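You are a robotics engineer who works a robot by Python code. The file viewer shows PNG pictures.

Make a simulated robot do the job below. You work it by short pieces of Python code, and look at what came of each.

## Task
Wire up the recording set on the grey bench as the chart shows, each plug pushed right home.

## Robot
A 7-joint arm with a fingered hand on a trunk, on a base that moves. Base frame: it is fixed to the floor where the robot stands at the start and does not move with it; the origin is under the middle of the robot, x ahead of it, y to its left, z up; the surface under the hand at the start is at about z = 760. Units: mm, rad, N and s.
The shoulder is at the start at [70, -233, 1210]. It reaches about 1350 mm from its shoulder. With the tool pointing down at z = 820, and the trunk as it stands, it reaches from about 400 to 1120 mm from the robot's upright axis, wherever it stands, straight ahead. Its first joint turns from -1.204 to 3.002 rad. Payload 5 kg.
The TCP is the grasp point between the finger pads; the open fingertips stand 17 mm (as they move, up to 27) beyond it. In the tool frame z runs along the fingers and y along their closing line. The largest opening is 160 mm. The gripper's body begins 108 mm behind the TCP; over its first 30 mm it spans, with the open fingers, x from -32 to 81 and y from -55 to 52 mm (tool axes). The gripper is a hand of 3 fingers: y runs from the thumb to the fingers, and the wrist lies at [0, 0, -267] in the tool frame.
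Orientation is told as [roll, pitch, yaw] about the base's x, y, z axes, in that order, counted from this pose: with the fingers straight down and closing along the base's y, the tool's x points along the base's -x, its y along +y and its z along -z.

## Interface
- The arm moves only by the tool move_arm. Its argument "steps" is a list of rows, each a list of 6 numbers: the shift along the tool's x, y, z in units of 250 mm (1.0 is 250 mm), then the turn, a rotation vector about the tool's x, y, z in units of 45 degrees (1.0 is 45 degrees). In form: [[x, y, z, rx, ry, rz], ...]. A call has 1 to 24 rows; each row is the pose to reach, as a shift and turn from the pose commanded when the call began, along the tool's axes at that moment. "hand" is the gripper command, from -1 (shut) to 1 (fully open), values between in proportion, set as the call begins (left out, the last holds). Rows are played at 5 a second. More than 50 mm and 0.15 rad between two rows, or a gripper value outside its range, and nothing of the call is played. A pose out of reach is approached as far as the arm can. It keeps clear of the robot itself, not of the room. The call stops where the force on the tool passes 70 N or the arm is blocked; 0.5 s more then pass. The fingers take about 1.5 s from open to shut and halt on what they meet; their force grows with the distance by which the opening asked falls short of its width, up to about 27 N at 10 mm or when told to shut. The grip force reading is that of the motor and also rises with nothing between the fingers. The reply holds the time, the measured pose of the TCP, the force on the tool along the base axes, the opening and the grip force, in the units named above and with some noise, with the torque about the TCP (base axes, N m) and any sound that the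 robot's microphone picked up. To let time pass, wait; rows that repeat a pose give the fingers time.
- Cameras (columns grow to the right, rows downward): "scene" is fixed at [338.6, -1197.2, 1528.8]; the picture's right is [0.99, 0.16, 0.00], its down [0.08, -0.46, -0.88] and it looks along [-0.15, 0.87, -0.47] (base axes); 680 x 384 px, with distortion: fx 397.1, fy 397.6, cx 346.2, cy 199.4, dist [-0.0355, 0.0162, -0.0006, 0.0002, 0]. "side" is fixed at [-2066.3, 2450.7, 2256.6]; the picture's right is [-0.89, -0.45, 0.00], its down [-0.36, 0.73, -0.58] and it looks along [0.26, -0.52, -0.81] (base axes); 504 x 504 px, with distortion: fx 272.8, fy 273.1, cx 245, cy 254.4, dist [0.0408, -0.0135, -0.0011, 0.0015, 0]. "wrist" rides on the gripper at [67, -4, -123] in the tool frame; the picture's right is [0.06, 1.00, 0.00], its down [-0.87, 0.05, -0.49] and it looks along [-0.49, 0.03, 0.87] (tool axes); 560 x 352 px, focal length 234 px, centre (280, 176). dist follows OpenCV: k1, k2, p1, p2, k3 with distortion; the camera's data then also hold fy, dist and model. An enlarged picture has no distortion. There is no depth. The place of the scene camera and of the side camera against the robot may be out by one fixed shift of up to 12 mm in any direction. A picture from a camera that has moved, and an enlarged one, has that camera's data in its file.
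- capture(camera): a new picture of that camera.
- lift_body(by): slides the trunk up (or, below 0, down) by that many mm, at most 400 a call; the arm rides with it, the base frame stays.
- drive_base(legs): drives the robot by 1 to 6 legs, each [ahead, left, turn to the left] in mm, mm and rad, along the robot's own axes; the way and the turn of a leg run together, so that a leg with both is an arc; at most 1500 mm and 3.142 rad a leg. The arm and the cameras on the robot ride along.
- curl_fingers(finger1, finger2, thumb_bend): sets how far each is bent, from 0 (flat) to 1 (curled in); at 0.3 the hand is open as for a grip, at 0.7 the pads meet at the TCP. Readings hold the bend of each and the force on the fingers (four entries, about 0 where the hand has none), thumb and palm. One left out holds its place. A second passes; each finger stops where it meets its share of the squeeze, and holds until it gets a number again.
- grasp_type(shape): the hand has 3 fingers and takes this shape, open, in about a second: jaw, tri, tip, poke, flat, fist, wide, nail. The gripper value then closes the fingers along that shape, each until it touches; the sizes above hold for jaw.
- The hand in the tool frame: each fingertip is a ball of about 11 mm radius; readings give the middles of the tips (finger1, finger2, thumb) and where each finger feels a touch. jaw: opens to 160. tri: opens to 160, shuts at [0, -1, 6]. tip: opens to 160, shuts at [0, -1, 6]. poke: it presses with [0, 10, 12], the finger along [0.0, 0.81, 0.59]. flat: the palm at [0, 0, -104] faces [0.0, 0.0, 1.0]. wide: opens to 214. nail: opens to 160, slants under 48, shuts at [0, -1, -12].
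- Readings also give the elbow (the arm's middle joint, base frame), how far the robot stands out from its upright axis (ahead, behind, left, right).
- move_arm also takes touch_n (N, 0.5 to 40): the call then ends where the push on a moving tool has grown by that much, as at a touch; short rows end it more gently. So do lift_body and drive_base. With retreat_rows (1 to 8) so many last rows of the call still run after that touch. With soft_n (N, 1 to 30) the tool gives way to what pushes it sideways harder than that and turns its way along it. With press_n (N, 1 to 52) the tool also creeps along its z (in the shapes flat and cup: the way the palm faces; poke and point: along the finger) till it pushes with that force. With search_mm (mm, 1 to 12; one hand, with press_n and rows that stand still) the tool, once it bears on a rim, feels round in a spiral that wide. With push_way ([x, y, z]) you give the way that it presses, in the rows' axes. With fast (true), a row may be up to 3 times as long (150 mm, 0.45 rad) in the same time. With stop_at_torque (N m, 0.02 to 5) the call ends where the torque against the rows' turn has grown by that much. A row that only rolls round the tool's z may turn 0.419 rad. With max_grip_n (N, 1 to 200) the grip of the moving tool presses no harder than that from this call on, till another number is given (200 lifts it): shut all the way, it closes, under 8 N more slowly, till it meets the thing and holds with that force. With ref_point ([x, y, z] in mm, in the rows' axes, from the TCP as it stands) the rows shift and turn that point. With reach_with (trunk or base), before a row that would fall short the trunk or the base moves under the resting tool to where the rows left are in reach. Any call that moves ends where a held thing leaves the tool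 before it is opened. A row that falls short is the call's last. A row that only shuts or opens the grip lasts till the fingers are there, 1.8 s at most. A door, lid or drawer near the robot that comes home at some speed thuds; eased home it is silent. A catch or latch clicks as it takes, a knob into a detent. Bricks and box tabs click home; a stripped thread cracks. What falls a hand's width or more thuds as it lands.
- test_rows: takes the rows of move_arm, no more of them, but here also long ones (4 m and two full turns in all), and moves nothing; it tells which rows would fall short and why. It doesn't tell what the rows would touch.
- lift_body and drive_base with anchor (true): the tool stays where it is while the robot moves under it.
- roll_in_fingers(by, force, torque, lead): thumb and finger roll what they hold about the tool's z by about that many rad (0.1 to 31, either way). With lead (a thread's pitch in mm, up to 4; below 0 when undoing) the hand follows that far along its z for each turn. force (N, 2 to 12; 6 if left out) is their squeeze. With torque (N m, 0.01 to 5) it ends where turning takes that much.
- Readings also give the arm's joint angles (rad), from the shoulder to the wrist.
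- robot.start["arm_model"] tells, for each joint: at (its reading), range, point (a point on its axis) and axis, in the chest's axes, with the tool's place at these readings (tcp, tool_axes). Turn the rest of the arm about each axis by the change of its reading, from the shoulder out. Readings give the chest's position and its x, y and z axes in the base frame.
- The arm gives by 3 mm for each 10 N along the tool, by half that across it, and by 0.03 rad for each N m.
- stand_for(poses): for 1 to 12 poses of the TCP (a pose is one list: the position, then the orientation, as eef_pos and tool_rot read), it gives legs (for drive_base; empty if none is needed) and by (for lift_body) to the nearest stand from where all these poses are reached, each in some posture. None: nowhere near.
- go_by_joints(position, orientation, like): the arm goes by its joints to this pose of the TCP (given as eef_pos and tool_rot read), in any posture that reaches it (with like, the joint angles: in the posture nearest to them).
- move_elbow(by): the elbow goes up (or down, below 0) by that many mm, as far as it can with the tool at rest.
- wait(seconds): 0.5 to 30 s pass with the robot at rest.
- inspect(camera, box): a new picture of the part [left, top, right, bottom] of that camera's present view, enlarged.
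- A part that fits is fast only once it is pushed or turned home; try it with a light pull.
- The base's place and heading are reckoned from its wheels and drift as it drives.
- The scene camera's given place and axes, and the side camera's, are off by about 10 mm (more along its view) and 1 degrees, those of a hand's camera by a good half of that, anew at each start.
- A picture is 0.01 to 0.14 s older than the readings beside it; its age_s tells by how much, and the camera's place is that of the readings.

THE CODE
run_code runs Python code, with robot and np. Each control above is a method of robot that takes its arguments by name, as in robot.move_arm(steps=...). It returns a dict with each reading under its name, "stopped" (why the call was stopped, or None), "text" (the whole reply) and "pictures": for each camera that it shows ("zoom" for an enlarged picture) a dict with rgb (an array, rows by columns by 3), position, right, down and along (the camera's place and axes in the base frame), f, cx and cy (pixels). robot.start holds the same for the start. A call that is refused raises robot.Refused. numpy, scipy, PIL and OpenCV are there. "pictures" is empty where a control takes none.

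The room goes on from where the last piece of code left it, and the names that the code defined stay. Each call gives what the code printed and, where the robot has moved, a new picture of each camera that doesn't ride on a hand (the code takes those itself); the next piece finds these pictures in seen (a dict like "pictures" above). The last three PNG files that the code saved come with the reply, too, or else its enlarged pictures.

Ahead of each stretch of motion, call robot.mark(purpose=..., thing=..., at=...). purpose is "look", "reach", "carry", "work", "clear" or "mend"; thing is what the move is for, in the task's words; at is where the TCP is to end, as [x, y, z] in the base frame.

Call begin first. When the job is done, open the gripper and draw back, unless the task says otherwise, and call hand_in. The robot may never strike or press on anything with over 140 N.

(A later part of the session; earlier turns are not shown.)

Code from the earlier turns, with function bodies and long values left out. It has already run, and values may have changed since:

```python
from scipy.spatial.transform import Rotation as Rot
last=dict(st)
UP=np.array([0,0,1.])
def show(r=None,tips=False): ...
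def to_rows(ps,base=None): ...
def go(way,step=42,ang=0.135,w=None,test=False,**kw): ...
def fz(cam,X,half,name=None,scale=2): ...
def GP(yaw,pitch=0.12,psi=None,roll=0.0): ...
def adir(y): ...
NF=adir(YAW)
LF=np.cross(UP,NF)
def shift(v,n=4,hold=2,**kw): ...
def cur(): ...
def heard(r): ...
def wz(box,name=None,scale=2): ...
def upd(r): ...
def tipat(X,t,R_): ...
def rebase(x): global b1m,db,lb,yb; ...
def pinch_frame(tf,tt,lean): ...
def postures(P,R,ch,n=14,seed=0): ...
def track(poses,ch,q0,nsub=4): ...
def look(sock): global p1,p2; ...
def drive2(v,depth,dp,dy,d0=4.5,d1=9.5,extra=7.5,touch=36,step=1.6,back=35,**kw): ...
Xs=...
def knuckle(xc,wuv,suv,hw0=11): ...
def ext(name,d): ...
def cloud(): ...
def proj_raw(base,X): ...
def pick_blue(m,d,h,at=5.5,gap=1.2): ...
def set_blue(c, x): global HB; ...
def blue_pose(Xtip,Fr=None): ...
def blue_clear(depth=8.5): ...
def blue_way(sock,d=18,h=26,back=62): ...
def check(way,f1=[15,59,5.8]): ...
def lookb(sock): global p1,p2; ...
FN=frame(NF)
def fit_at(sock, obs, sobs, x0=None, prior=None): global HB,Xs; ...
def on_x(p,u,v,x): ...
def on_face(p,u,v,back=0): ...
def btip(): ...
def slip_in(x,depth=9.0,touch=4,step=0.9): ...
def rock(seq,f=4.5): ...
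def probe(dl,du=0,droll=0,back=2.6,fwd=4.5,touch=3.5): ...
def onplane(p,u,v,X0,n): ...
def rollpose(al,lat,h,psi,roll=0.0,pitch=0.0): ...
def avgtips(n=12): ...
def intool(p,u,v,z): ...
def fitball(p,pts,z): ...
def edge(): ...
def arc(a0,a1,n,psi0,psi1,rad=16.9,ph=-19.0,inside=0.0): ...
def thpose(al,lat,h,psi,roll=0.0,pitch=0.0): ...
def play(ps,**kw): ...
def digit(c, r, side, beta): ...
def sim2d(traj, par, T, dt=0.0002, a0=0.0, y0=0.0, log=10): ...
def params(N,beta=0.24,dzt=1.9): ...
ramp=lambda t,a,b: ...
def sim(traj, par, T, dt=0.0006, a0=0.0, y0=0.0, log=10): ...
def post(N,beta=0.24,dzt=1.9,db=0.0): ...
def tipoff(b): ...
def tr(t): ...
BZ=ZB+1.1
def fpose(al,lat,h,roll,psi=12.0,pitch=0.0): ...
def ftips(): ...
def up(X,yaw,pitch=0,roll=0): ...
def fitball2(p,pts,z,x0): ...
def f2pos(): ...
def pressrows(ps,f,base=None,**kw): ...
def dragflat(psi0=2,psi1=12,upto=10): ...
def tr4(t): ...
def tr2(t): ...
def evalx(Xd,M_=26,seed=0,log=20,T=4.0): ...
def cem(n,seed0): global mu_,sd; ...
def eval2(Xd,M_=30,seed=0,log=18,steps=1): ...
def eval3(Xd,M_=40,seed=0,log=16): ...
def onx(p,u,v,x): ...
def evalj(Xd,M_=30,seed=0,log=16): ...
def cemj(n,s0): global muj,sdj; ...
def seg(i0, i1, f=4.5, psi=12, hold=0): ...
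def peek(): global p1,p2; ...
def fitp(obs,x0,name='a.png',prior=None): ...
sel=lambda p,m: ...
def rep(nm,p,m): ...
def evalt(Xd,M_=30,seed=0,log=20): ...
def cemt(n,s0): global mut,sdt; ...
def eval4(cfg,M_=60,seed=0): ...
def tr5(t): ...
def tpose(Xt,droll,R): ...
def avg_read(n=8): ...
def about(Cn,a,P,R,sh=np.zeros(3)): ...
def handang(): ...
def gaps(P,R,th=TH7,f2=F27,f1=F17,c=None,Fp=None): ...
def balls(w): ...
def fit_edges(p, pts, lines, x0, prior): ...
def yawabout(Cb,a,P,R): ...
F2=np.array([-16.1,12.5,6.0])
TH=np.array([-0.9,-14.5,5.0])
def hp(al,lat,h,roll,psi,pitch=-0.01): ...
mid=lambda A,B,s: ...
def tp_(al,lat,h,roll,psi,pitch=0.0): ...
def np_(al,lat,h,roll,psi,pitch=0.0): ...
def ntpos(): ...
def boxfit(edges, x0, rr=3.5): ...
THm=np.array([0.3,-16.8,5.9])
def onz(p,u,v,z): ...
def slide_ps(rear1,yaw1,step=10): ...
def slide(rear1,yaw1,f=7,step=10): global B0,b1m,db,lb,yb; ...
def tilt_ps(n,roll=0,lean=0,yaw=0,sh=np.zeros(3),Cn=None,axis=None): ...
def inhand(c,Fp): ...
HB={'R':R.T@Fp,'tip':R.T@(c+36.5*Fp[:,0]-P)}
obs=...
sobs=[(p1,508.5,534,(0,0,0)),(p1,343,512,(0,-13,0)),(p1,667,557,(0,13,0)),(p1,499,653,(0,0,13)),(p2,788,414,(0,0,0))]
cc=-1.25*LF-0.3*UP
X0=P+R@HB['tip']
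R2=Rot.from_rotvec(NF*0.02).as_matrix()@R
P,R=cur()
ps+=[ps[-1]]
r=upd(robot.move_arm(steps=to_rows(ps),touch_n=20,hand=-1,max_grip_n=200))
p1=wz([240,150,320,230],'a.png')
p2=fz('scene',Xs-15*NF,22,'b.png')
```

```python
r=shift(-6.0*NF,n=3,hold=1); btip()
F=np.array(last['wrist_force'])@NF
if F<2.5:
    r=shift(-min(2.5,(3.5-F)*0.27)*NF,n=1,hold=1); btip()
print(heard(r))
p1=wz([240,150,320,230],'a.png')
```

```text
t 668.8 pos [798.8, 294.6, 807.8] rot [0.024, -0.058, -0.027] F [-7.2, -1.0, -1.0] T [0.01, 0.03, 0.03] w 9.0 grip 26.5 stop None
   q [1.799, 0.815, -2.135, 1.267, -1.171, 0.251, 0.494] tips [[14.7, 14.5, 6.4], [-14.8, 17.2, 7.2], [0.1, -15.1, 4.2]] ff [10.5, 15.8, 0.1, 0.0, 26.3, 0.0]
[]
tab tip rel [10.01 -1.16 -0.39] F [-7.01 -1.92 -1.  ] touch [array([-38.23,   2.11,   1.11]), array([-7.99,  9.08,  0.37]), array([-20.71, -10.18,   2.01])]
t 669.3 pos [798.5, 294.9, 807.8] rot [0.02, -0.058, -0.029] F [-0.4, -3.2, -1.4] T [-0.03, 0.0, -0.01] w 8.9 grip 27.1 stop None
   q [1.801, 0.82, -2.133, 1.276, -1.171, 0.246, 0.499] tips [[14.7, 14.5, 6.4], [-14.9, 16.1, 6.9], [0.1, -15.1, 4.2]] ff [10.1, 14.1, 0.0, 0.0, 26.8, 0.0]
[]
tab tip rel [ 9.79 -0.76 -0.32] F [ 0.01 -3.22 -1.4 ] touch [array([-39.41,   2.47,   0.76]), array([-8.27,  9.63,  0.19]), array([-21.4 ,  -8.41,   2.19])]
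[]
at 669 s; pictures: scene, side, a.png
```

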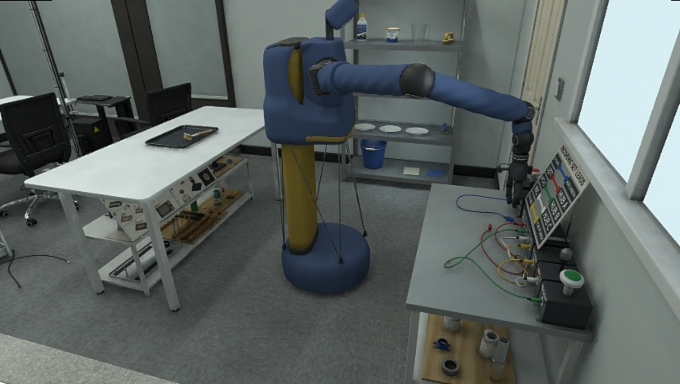

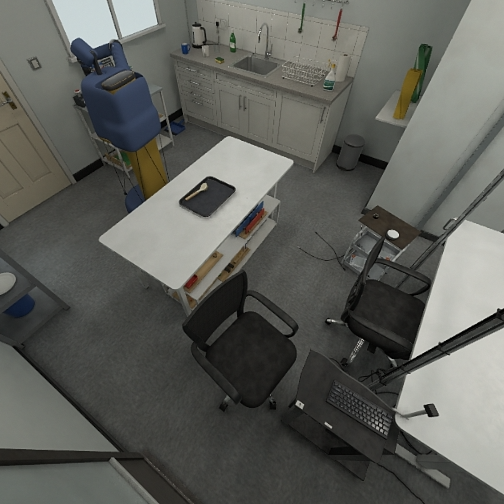

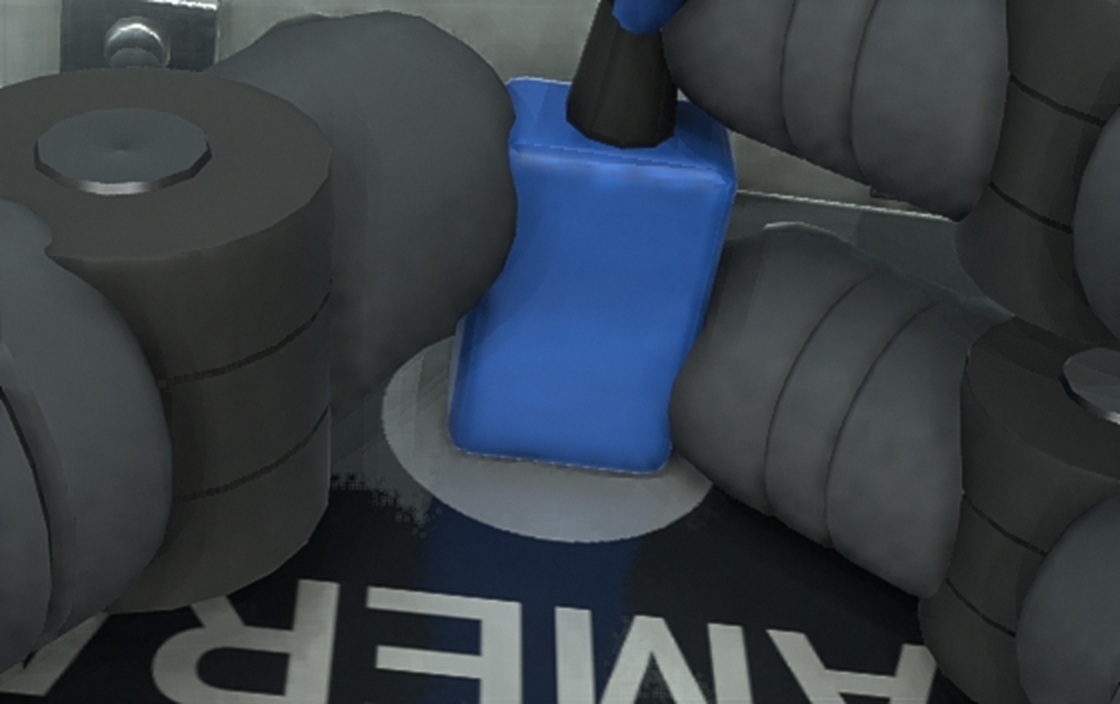

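```python
r=shift(-1.4*NF-0.6*LF,n=1,hold=1); btip()
p0=wz([240,150,320,230],'c.png')
P,R=cur()
robot.mark(purpose='clear',thing='blue plug in CAMERA',at=[float(v) for v in P-22*NF+[0,0,50]])
r=upd(robot.move_arm(steps=to_rows([(P+0.8*NF,R),(P+0.3*NF,R),(P-1*NF+[0,0,1],R)]),hand=30/80-1)); show()
if not r['stopped']:
    P,R=cur(); r=go([(P-4*NF+[0,0,18],R),(P-22*NF+[0,0,48],R)],step=17)
p1=wz(None,'a.png')
p2=fz('scene',[720,260,775],60,'b.png')
```

```text
t 669.8 pos [797.3, 295.6, 808.9] rot [0.023, -0.06, -0.03] F [5.0, -2.2, -1.1] T [-0.03, 0.02, -0.06] w 8.9 grip 27.0 stop None
   q [1.801, 0.822, -2.131, 1.281, -1.169, 0.243, 0.501] tips [[14.7, 14.5, 6.4], [-14.9, 16.1, 6.9], [0.1, -15.1, 4.2]] ff [10.1, 13.5, 0.1, 0.1, 26.0, 0.0]
[]
tab tip rel [ 9.02 -0.52  0.4 ] F [ 5.24 -1.54 -1.1 ] touch [array([-39.54,   2.99,   1.95]), array([-10.88,   8.19,   0.74]), array([-22.26,  -8.78,   3.43])]
t 672.3 pos [796.2, 295.1, 809.8] rot [0.023, -0.06, -0.03] F [0.0, 0.2, -0.6] T [0.02, -0.01, 0.02] w 29.2 grip 0.1 stop None
   q [1.803, 0.826, -2.129, 1.285, -1.173, 0.243, 0.499] tips [[15.2, 26.5, 5.8], [-14.8, 25.6, 6.3], [0.0, -26.2, 5.2]] ff [0.0, 0.0, 0.0, 0.0, 0.1, 0.0]
t 673.5 pos [772.1, 297.5, 857.8] rot [0.022, -0.063, -0.029] F [-0.4, -0.3, -0.2] T [0.01, 0.01, 0.0] w 29.2 grip 0.1 stop None
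   q [1.869, 0.874, -2.105, 1.374, -1.239, 0.227, 0.524] tips [[15.2, 26.5, 5.8], [-14.8, 25.6, 6.3], [0.0, -26.2, 5.2]] ff [0.0, 0.0, 0.0, 0.0, 0.2, 0.0]
at 674 s; pictures: scene, side, c.png, a.png, b.png
```

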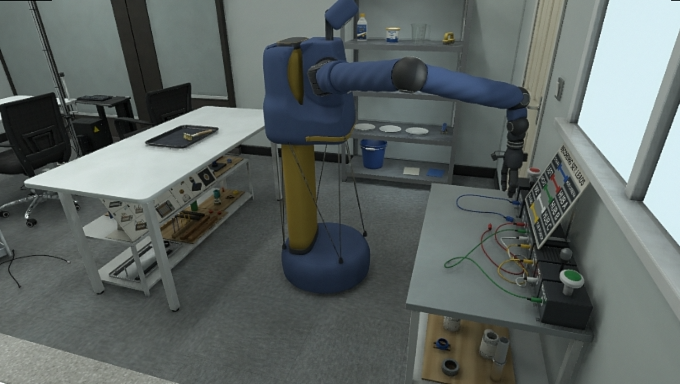

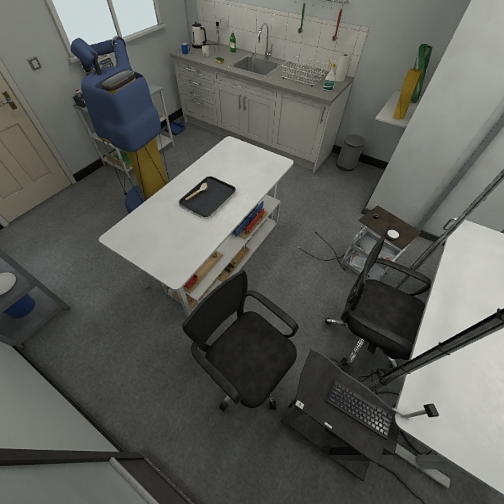

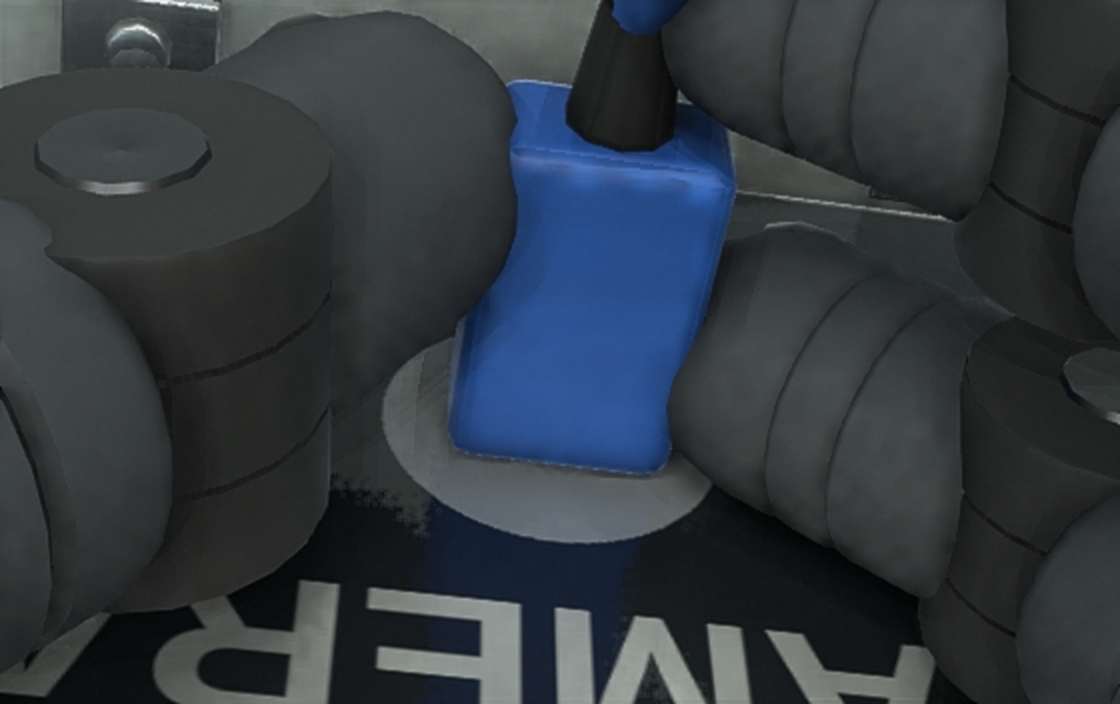

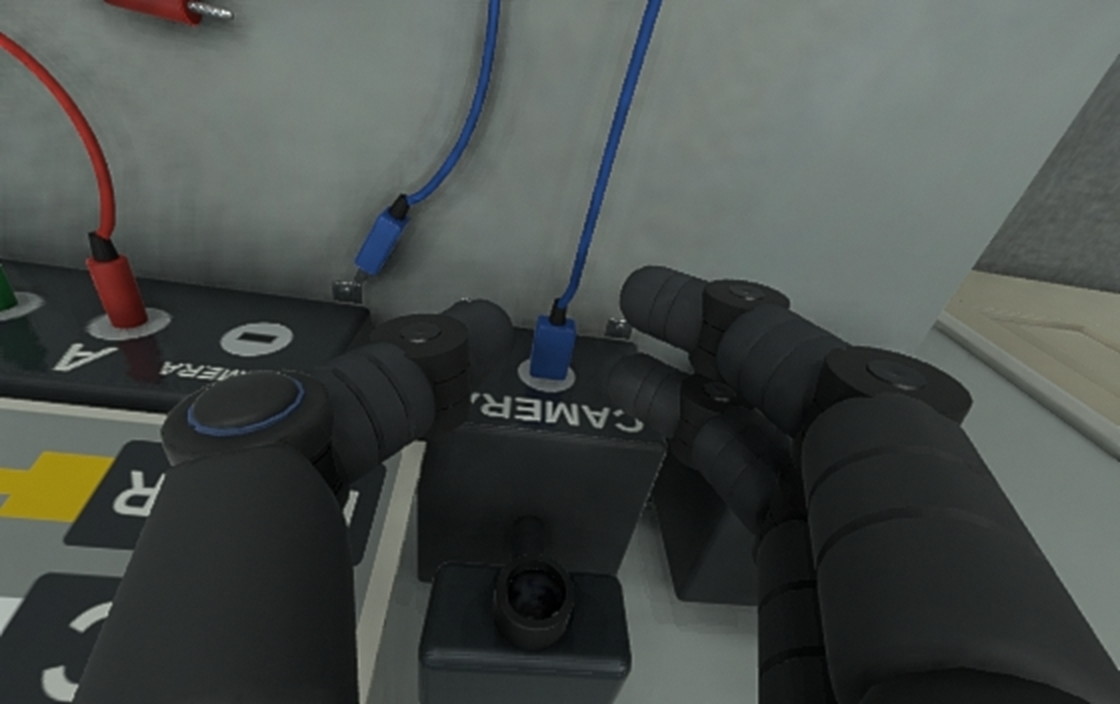

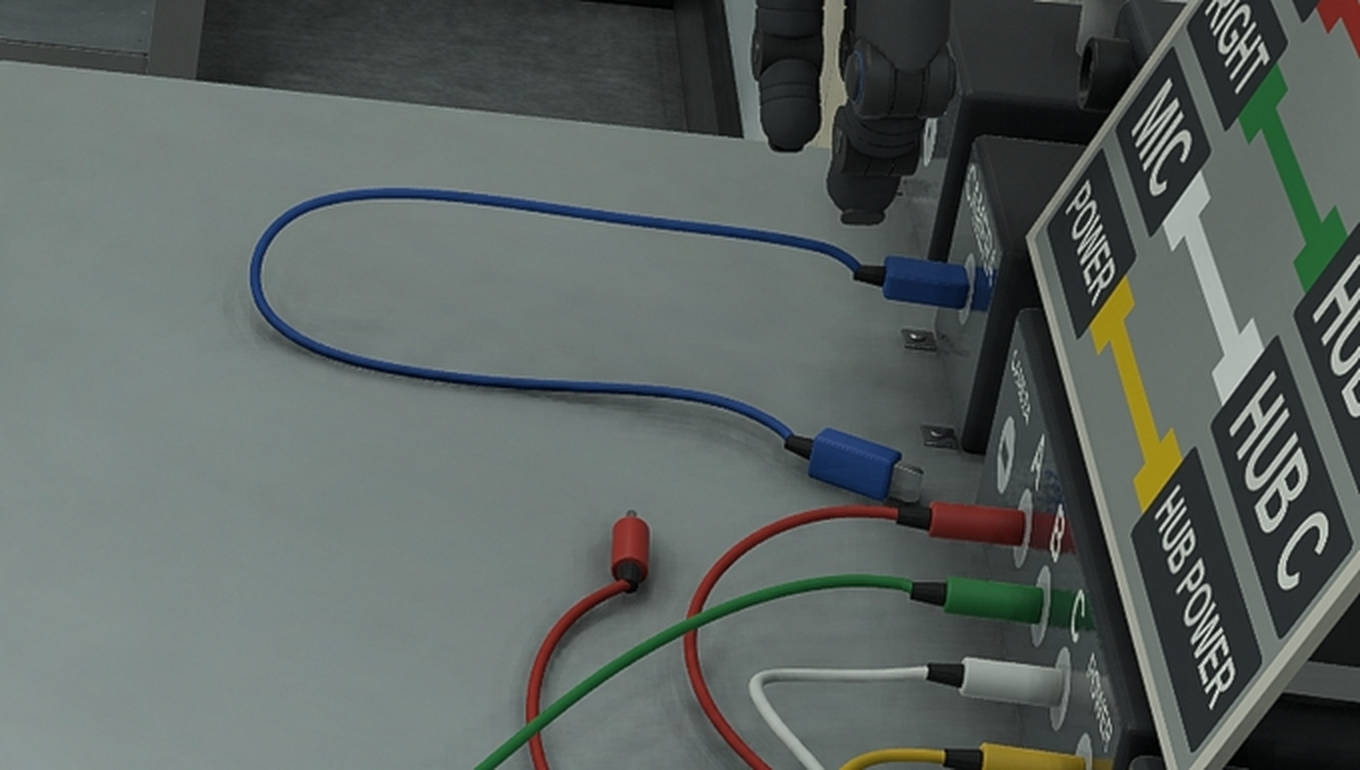

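```python
print(THm,TH,F2)
p1=wz([150,85,230,155],'a.png')
p2=fz('scene',[780,225,768],18,'b.png')
```

```text
[  0.3 -16.8   5.9] [ -0.9 -14.5   5. ] [-16.1  12.5   6. ]
at 674 s; pictures: a.png, b.png
```

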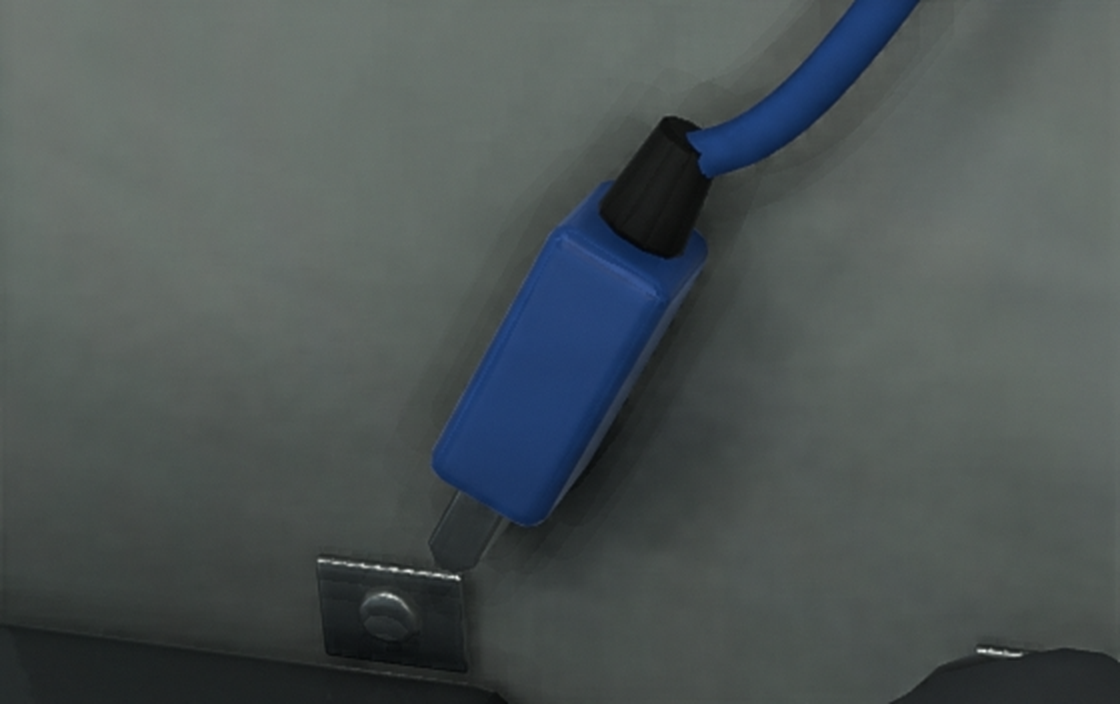

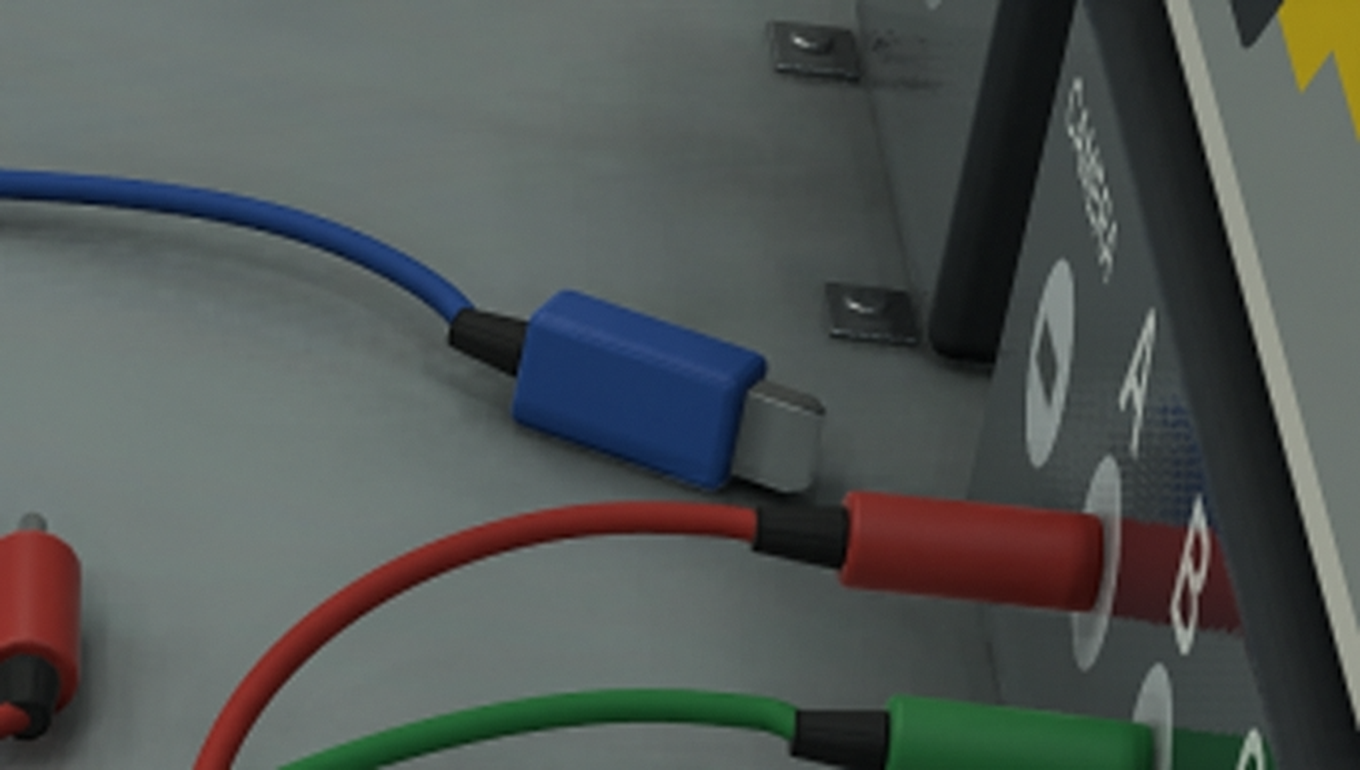

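```python
b1m=np.array([765.,230,768.3]); yb=np.radians(-25); db=adir(yb); lb=np.cross(UP,db)
obs=[(p1,555,228,(0,8,5)),(p1,672,295,(0,8,-5)),(p1,428,469,(27.5,8,5)),(p1,538,533,(27.5,8,-5)),(p1,711,238,(0,-8,-5)),(p1,605,176,(0,-8,5)),
     (p2,530,322,(0,8,5)),(p2,510,420,(0,-8,5)),(p2,565,286,(0,8,-5)),(p2,738,392,(27.5,8,5)),(p2,720,494,(27.5,-8,5)),(p2,769,357,(27.5,8,-5))]
c,x,Fp=fitp(obs,[0,0,0,yb,0,1.57],prior={2:(0,.7),4:(0,.02),5:(1.57,.03)}); rebase(x); B0=np.array([b1m[0],b1m[1],BZ]); print(b1m,np.degrees(yb))
KN={'f2 mid':(-15,66,-53),'f2 dist':(-15,45,-18),'f1 mid':(15,66,-53),'th mid':(0,-66,-56),'block':(-47,0,-130),'f2':(-15,23,6),'f1':(15,23,6),'th':(0,-23,5.5)}
for psi in (7,12,17):
    Pg,Rg=tipat(B0+7*db+14.3*UP,(0,-1,5.3),GP(yb,0,psi=np.radians(psi),roll=0))
    print(psi,{k:(FN.T@(Pg+Rg@np.array(v,float)-Xs)).round(0) for k,v in KN.items()})
```

```text
rear [-2.68  4.71  0.62] yaw,pitch,roll [-34.11  -0.06  90.15] shift [-2.34  0.59] res [ 0.64 -0.74 -0.86 -0.51 -0.1   0.78 -1.09  0.1   0.53 -0.39  1.46 -0.95  0.14 -1.55 -0.48  1.21 -0.74  0.54  1.37 -1.12 -0.14  0.76  1.45  0.52 -0.47  0.12
 -1.67 -0.43  0.89 -0.05  0.12]
(0, 8, 5) [-3.5 -0.3 16.5] (0, -8, 5) [-3.5 -0.2  0.5] (0, -8, -5) [-1.9  9.7  0.5] (27.5, -8, -5) [25.3  5.3  0.6] (27.5, 8, -5) [25.3  5.3 16.6] 
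in the plug frame: f2 [-24.9  84.5 -85.8] thumb [-23.3  84.1 -54.9]
[764.56 235.4  768.3 ] -34.1101225049566
7 {'f2 mid': array([ -7., -21.,  31.]), 'f2 dist': array([-14., -41.,  -4.]), 'f1 mid': array([-36., -11.,  31.]), 'th mid': array([ -66., -140.,   34.]), 'block': array([  0., -94., 108.]), 'f2': array([-22., -62., -28.]), 'f1': array([-50., -52., -28.]), 'th': array([ -52., -100.,  -28.])}
12 {'f2 mid': array([-13., -18.,  31.]), 'f2 dist': array([-18., -39.,  -4.]), 'f1 mid': array([-42., -11.,  31.]), 'th mid': array([ -61., -142.,   34.]), 'block': array([  2., -90., 108.]), 'f2': array([-23., -60., -28.]), 'f1': array([-53., -52., -28.]), 'th': array([ -50., -101.,  -28.])}
17 {'f2 mid': array([-18., -16.,  31.]), 'f2 dist': array([-22., -36.,  -4.]), 'f1 mid': array([-48., -11.,  31.]), 'th mid': array([ -55., -143.,   34.]), 'block': array([  2., -86., 108.]), 'f2': array([-25., -58., -28.]), 'f1': array([-55., -53., -28.]), 'th': array([ -48., -101.,  -28.])}
at 674 s; pictures: a.png
```

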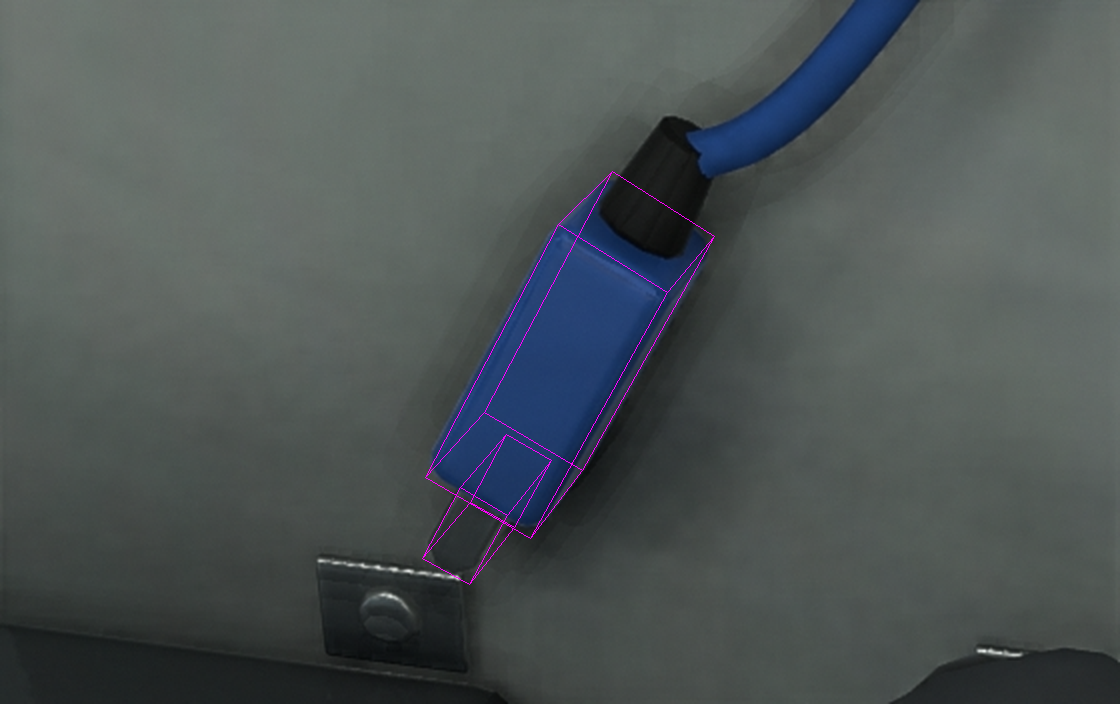

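```python
Pg,Rg=tipat(B0+5.5*db+1.5*lb+16.0*UP,(0,-0.3,5.6),GP(yb,0,psi=np.radians(16),roll=-0.03))
robot.mark(purpose='reach',thing='other blue plug',at=[float(v) for v in Pg])
P,R=cur()
way=[(Pg+np.array([-2,22,62]),mid((P,R),(Pg,Rg),0.7)[1]),(Pg+[0,0,28],Rg),(Pg+[0,0,10],Rg)]
r=go(way,step=22,w=24,max_grip_n=200)
ftips()
p1=wz([230,125,345,215],'a.png')
```

```text
t 675.1 pos [767.2, 222.4, 792.2] rot [-0.03, 0.015, -0.31] F [-0.4, 0.0, 0.1] T [0.01, 0.03, -0.02] w 23.1 grip 0.1 stop None
   q [1.77, 0.841, -2.135, 1.182, -1.262, 0.255, 0.653] tips [[15.1, 23.4, 7.8], [-14.5, 23.5, 7.4], [-0.3, -24.5, 5.5]] ff [0.0, 0.1, 0.0, 0.1, 0.1, 0.0]
tips (along,left,h) [array([-15.32,  19.67,  23.46]), array([13.06, 28.1 , 23.4 ]), array([ 12.95, -21.86,  27.  ])] touch []
at 675 s; pictures: scene, side, a.png
```

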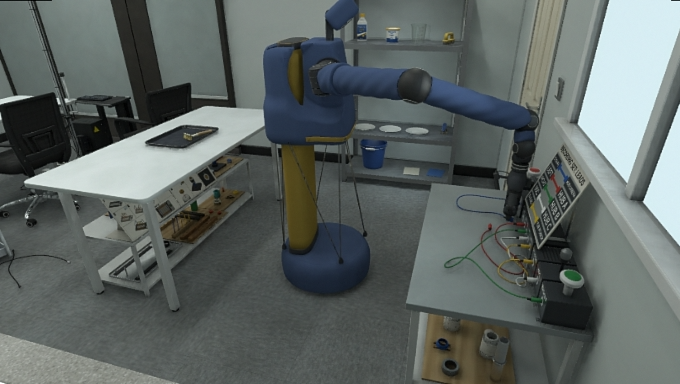

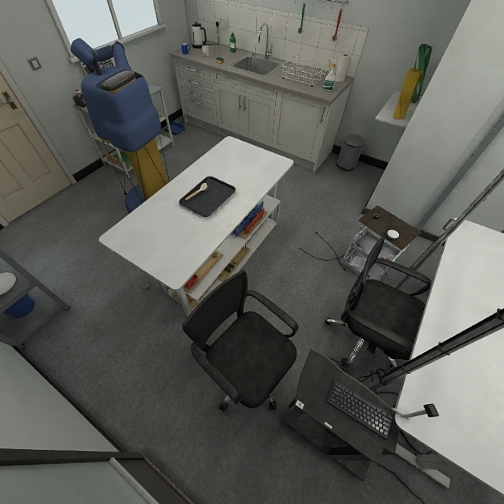

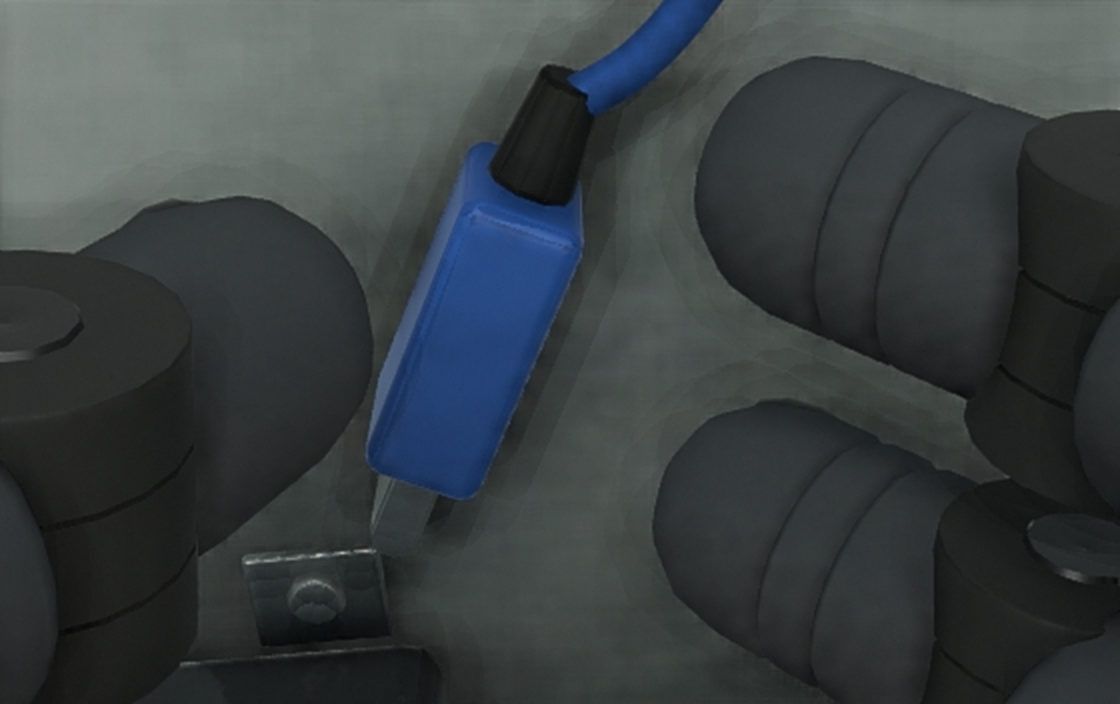

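```python
P,R=cur(); R2=Rot.from_rotvec(db*0.03).as_matrix()@R
ps=[(P+s*(np.array([0,0,-11.0])-1.5*lb),mid((P,R),(P,R2),s)[1]) for s in (0.4,0.75,1.0)]
r=upd(robot.move_arm(steps=to_rows(ps),touch_n=4)); show(); ftips()
r=pressrows([cur()]*6,3,hand=-1,max_grip_n=6)
p1=wz([230,125,345,215],'a.png')
```

```text
t 676.2 pos [765.0, 222.7, 781.2] rot [-0.004, 0.003, -0.313] F [-0.3, 0.0, 0.6] T [-0.01, 0.01, -0.01] w 23.1 grip 0.1 stop None
   q [1.754, 0.859, -2.133, 1.194, -1.222, 0.257, 0.656] tips [[15.1, 23.4, 7.8], [-14.5, 23.5, 7.4], [-0.3, -24.5, 5.5]] ff [0.0, 0.0, 0.0, 0.0, 0.0, 0.0]
tips (along,left,h) [array([-17.02,  18.47,  13.43]), array([11.38, 26.84, 13.7 ]), array([ 11.16, -23.21,  15.85])] touch []
t 678.8 pos [765.5, 222.9, 779.9] rot [-0.004, 0.003, -0.313] F [0.5, -0.5, 2.4] T [-0.01, 0.01, 0.0] w 5.6 grip 6.5 stop None
   q [1.752, 0.859, -2.131, 1.192, -1.22, 0.257, 0.656] tips [[14.5, 7.6, 7.0], [-14.9, 13.4, 6.7], [-0.2, -17.8, 5.4]] ff [0.5, 3.2, 0.1, 0.0, 7.3, 0.0]
f2 ball [16.5 16.6 14. ]
tips (along,left,h) [array([-11.5 ,   3.35,  13.13]), array([15.12, 17.12, 13.27]), array([  9.7 , -16.93,  14.78])] touch [array([-7.55, -4.57, 10.86]), array([18.46,  8.82, 13.51]), array([ 5.76, -8.39, 15.44])]
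at 679 s; pictures: scene, side, a.png
```

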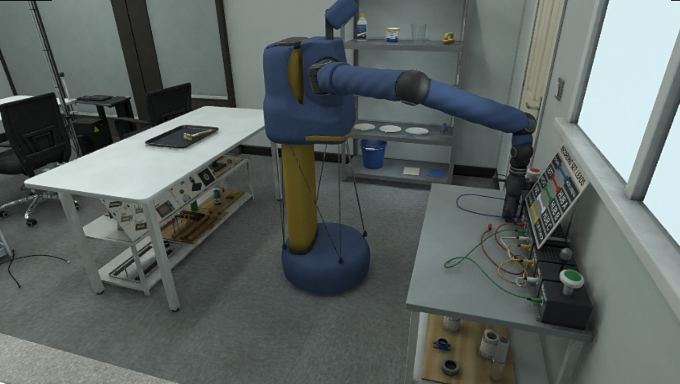

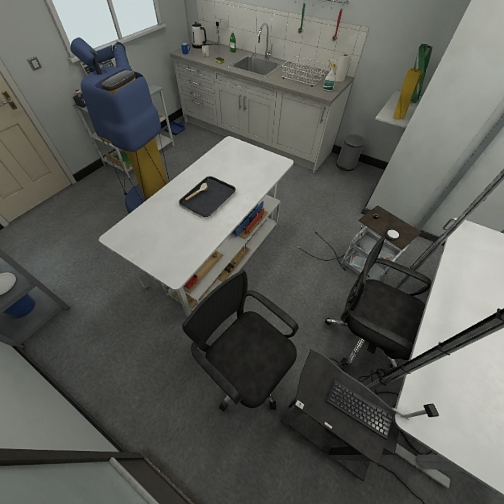

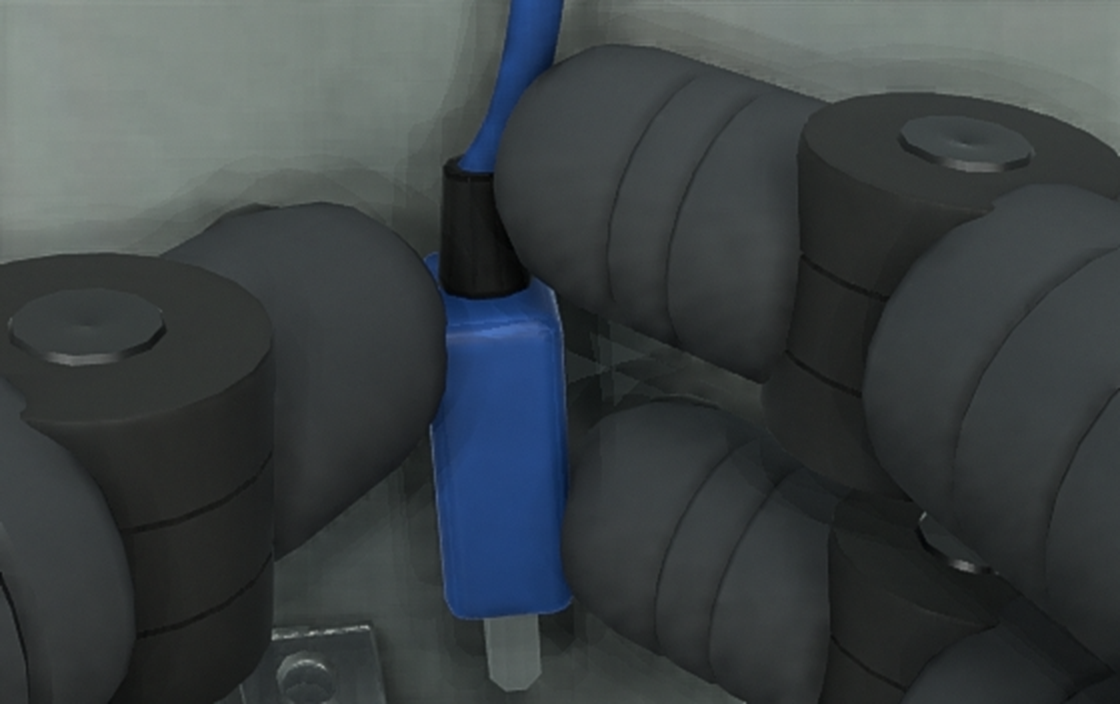

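```python
TL=((0,8,-5),(27.5,8,-5)); TR=((0,8,5),(27.5,8,5)); TF=((27.5,8,5),(27.5,8,-5)); TB=((0,8,5),(0,8,-5)); BR=((0,-8,5),(27.5,-8,5))
c,x,Fp=fit_edges(p1,[(512,688,(36.5,6.5,0)),(467,160,(-9.7,0,0))],[(564,350,*TL),(568,480,*TL),(573,598,*TL),(465,619,*TF),(555,612,*TF),(446,600,*TR),(436,470,*TR),(480,326,*TB),(540,322,*TB),(555,292,(0,-8,-5),(0,8,-5))],[0,-5,0.5,yb+0.38,0,1.45],{2:(0.5,.7),4:(0,.03),5:(1.5,0.2)})
inhand(c,Fp)
```

```text
rear [ 2.3 -4.1  1.1] yaw,pitch,roll [-11.4  -0.5  81.7] res [ 0.2  0.1  1.5  1.5 -0.9 -0.7 -0.8 -0.1  0.8  1.   1.   0.5  1.  -1.1  0.9 -0.3 -0.4]
balls in plug frame [array([ -9.9,   5.9, -11.4]), array([ 20. ,   6.1, -13.9]), array([ 1.9,  3.6, 15.4])] touch [array([-9.3,  2.4, -3. ]), array([19.9,  5.1, -5. ]), array([1.6, 5.6, 6.2])]
at 679 s; pictures: a.png
```

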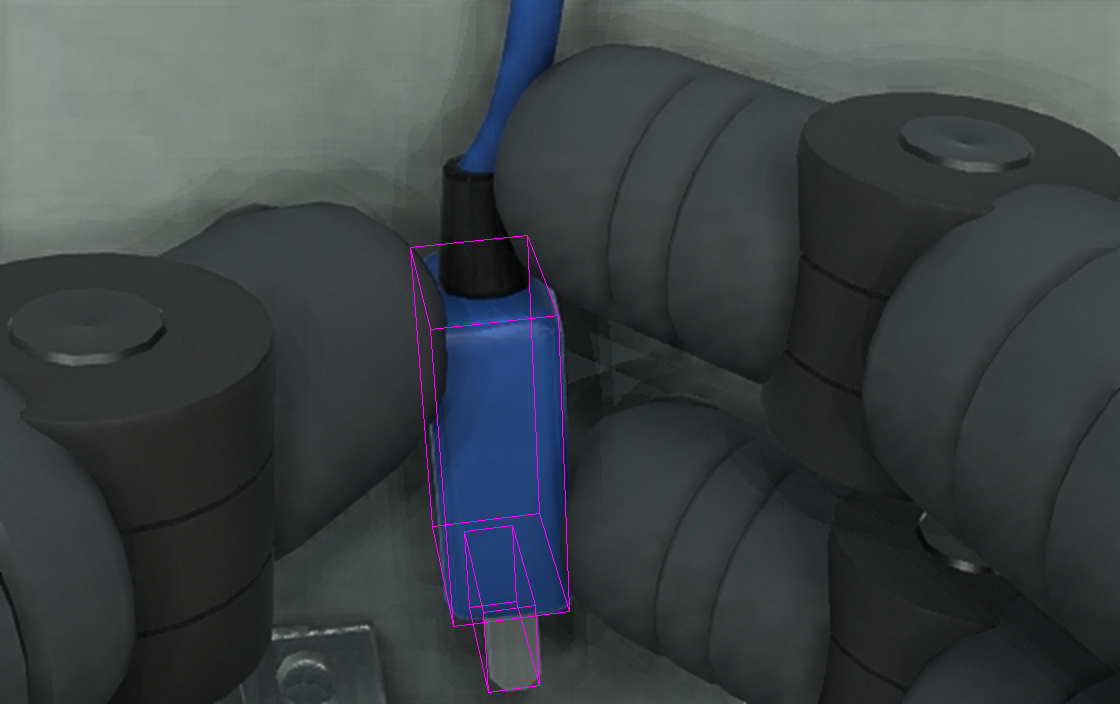

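```python
P,R=cur(); HB={'R':R.T@Fp,'tip':R.T@(c+36.5*Fp[:,0]-P)}
robot.mark(purpose='carry',thing='other blue plug to the bench edge',at=[728,478,780])
r=go([(P+[-1,0,4.5],R),(P+[-5,0,9],R)],step=4)
p1=wz([230,125,345,215],'a.png')
P,R=cur(); Fw=R@HB['R']; inhand(P+R@HB['tip']-36.5*Fw[:,0],Fw)
```

```text
t 679.9 pos [762.3, 222.7, 787.1] rot [-0.004, 0.003, -0.313] F [-0.3, -0.5, 0.5] T [0.04, 0.0, 0.01] w 5.5 grip 6.1 stop None
   q [1.765, 0.871, -2.128, 1.211, -1.23, 0.25, 0.66] tips [[14.5, 7.7, 7.2], [-14.9, 13.4, 6.7], [-0.2, -17.8, 5.4]] ff [0.7, 3.0, 0.0, 0.1, 6.2, 0.0]
balls in plug frame [array([ -9.9,   5.7, -11.6]), array([ 20. ,   6.1, -13.9]), array([ 1.9,  3.6, 15.4])] touch [array([-9.1,  1.5, -2.6]), array([20. ,  6.2, -5.9]), array([1.7, 4.7, 3.9])]
at 680 s; pictures: scene, side, a.png
```

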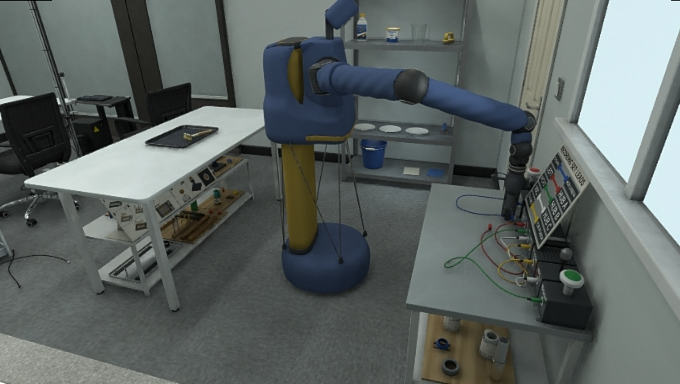

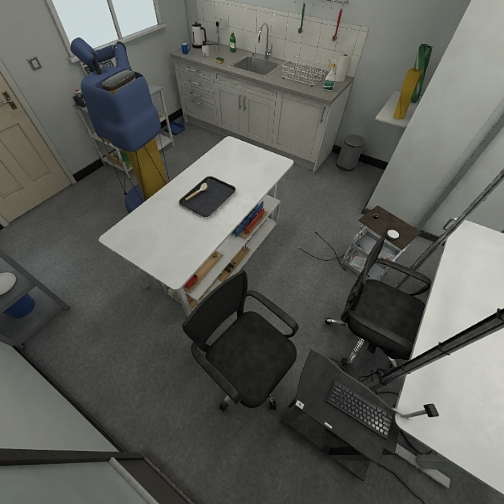

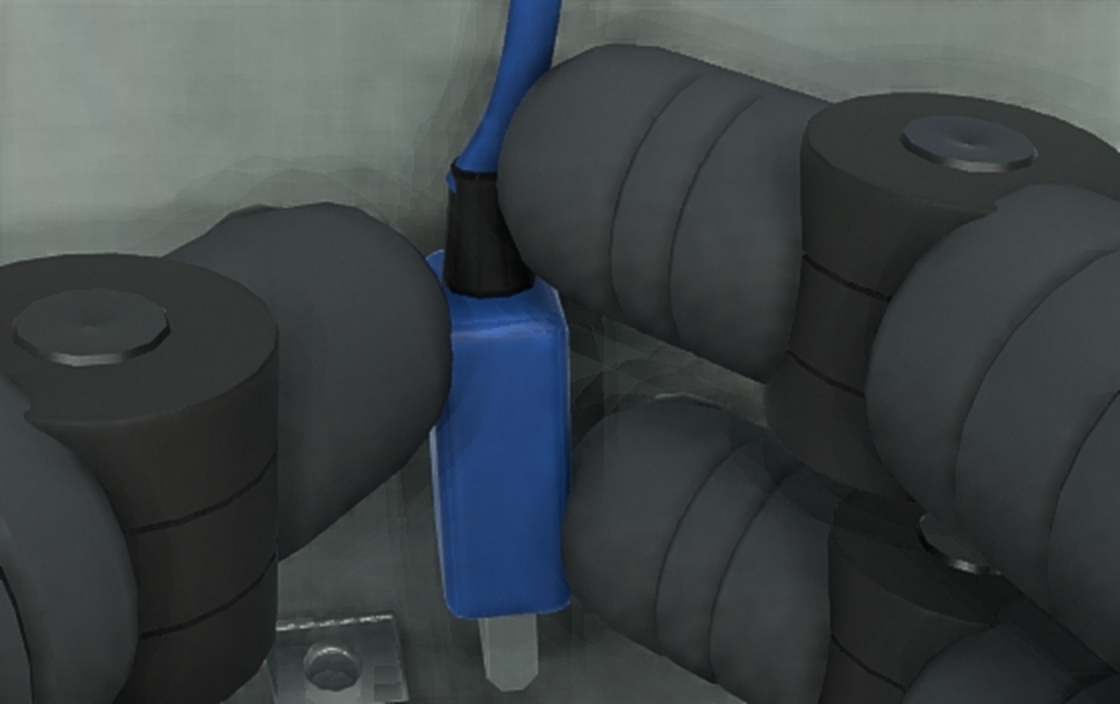

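```python
P,R=cur(); Fw=R@HB['R']; c0=P+R@HB['tip']-36.5*Fw[:,0]; y0=np.arctan2(Fw[1,0],Fw[0,0])
def carry_pose(rear,yaw,z):
    Q=Rot.from_euler('z',yaw-y0).as_matrix(); X=np.array([rear[0],rear[1],0])+Q@(P-[c0[0],c0[1],0]); X[2]=z
    return X,Q@R
way=[carry_pose([738,245],np.radians(-6),822),carry_pose([716,290],np.radians(0),845),carry_pose([712,360],np.radians(8),843),carry_pose([716,440],np.radians(8),815),carry_pose([720,476],np.radians(5),796)]
go(way,test=True)
r=go(way,step=24)
p1=wz(None,'a.png')
p2=fz('scene',[690,400,775],70,'b.png')
```

```text
8 every row is in reach
fingertips at the last pose, as now bent (base frame): [[706.0, 477.0, 789.0], [736.0, 482.0, 790.0], [720.0, 452.0, 791.0]]
t 686.4 pos [721.1, 469.7, 793.9] rot [-0.002, 0.003, -0.026] F [-0.7, 0.0, 0.1] T [-0.02, 0.01, -0.03] w 5.1 grip 6.2 stop None
   q [1.773, 0.757, -2.046, 1.592, -1.237, 0.134, 0.846] tips [[14.5, 7.7, 7.2], [-14.9, 13.4, 6.7], [-0.2, -17.8, 5.4]] ff [1.1, 3.2, 0.1, 0.0, 6.1, 0.0]
at 687 s; pictures: scene, side, a.png, b.png
```

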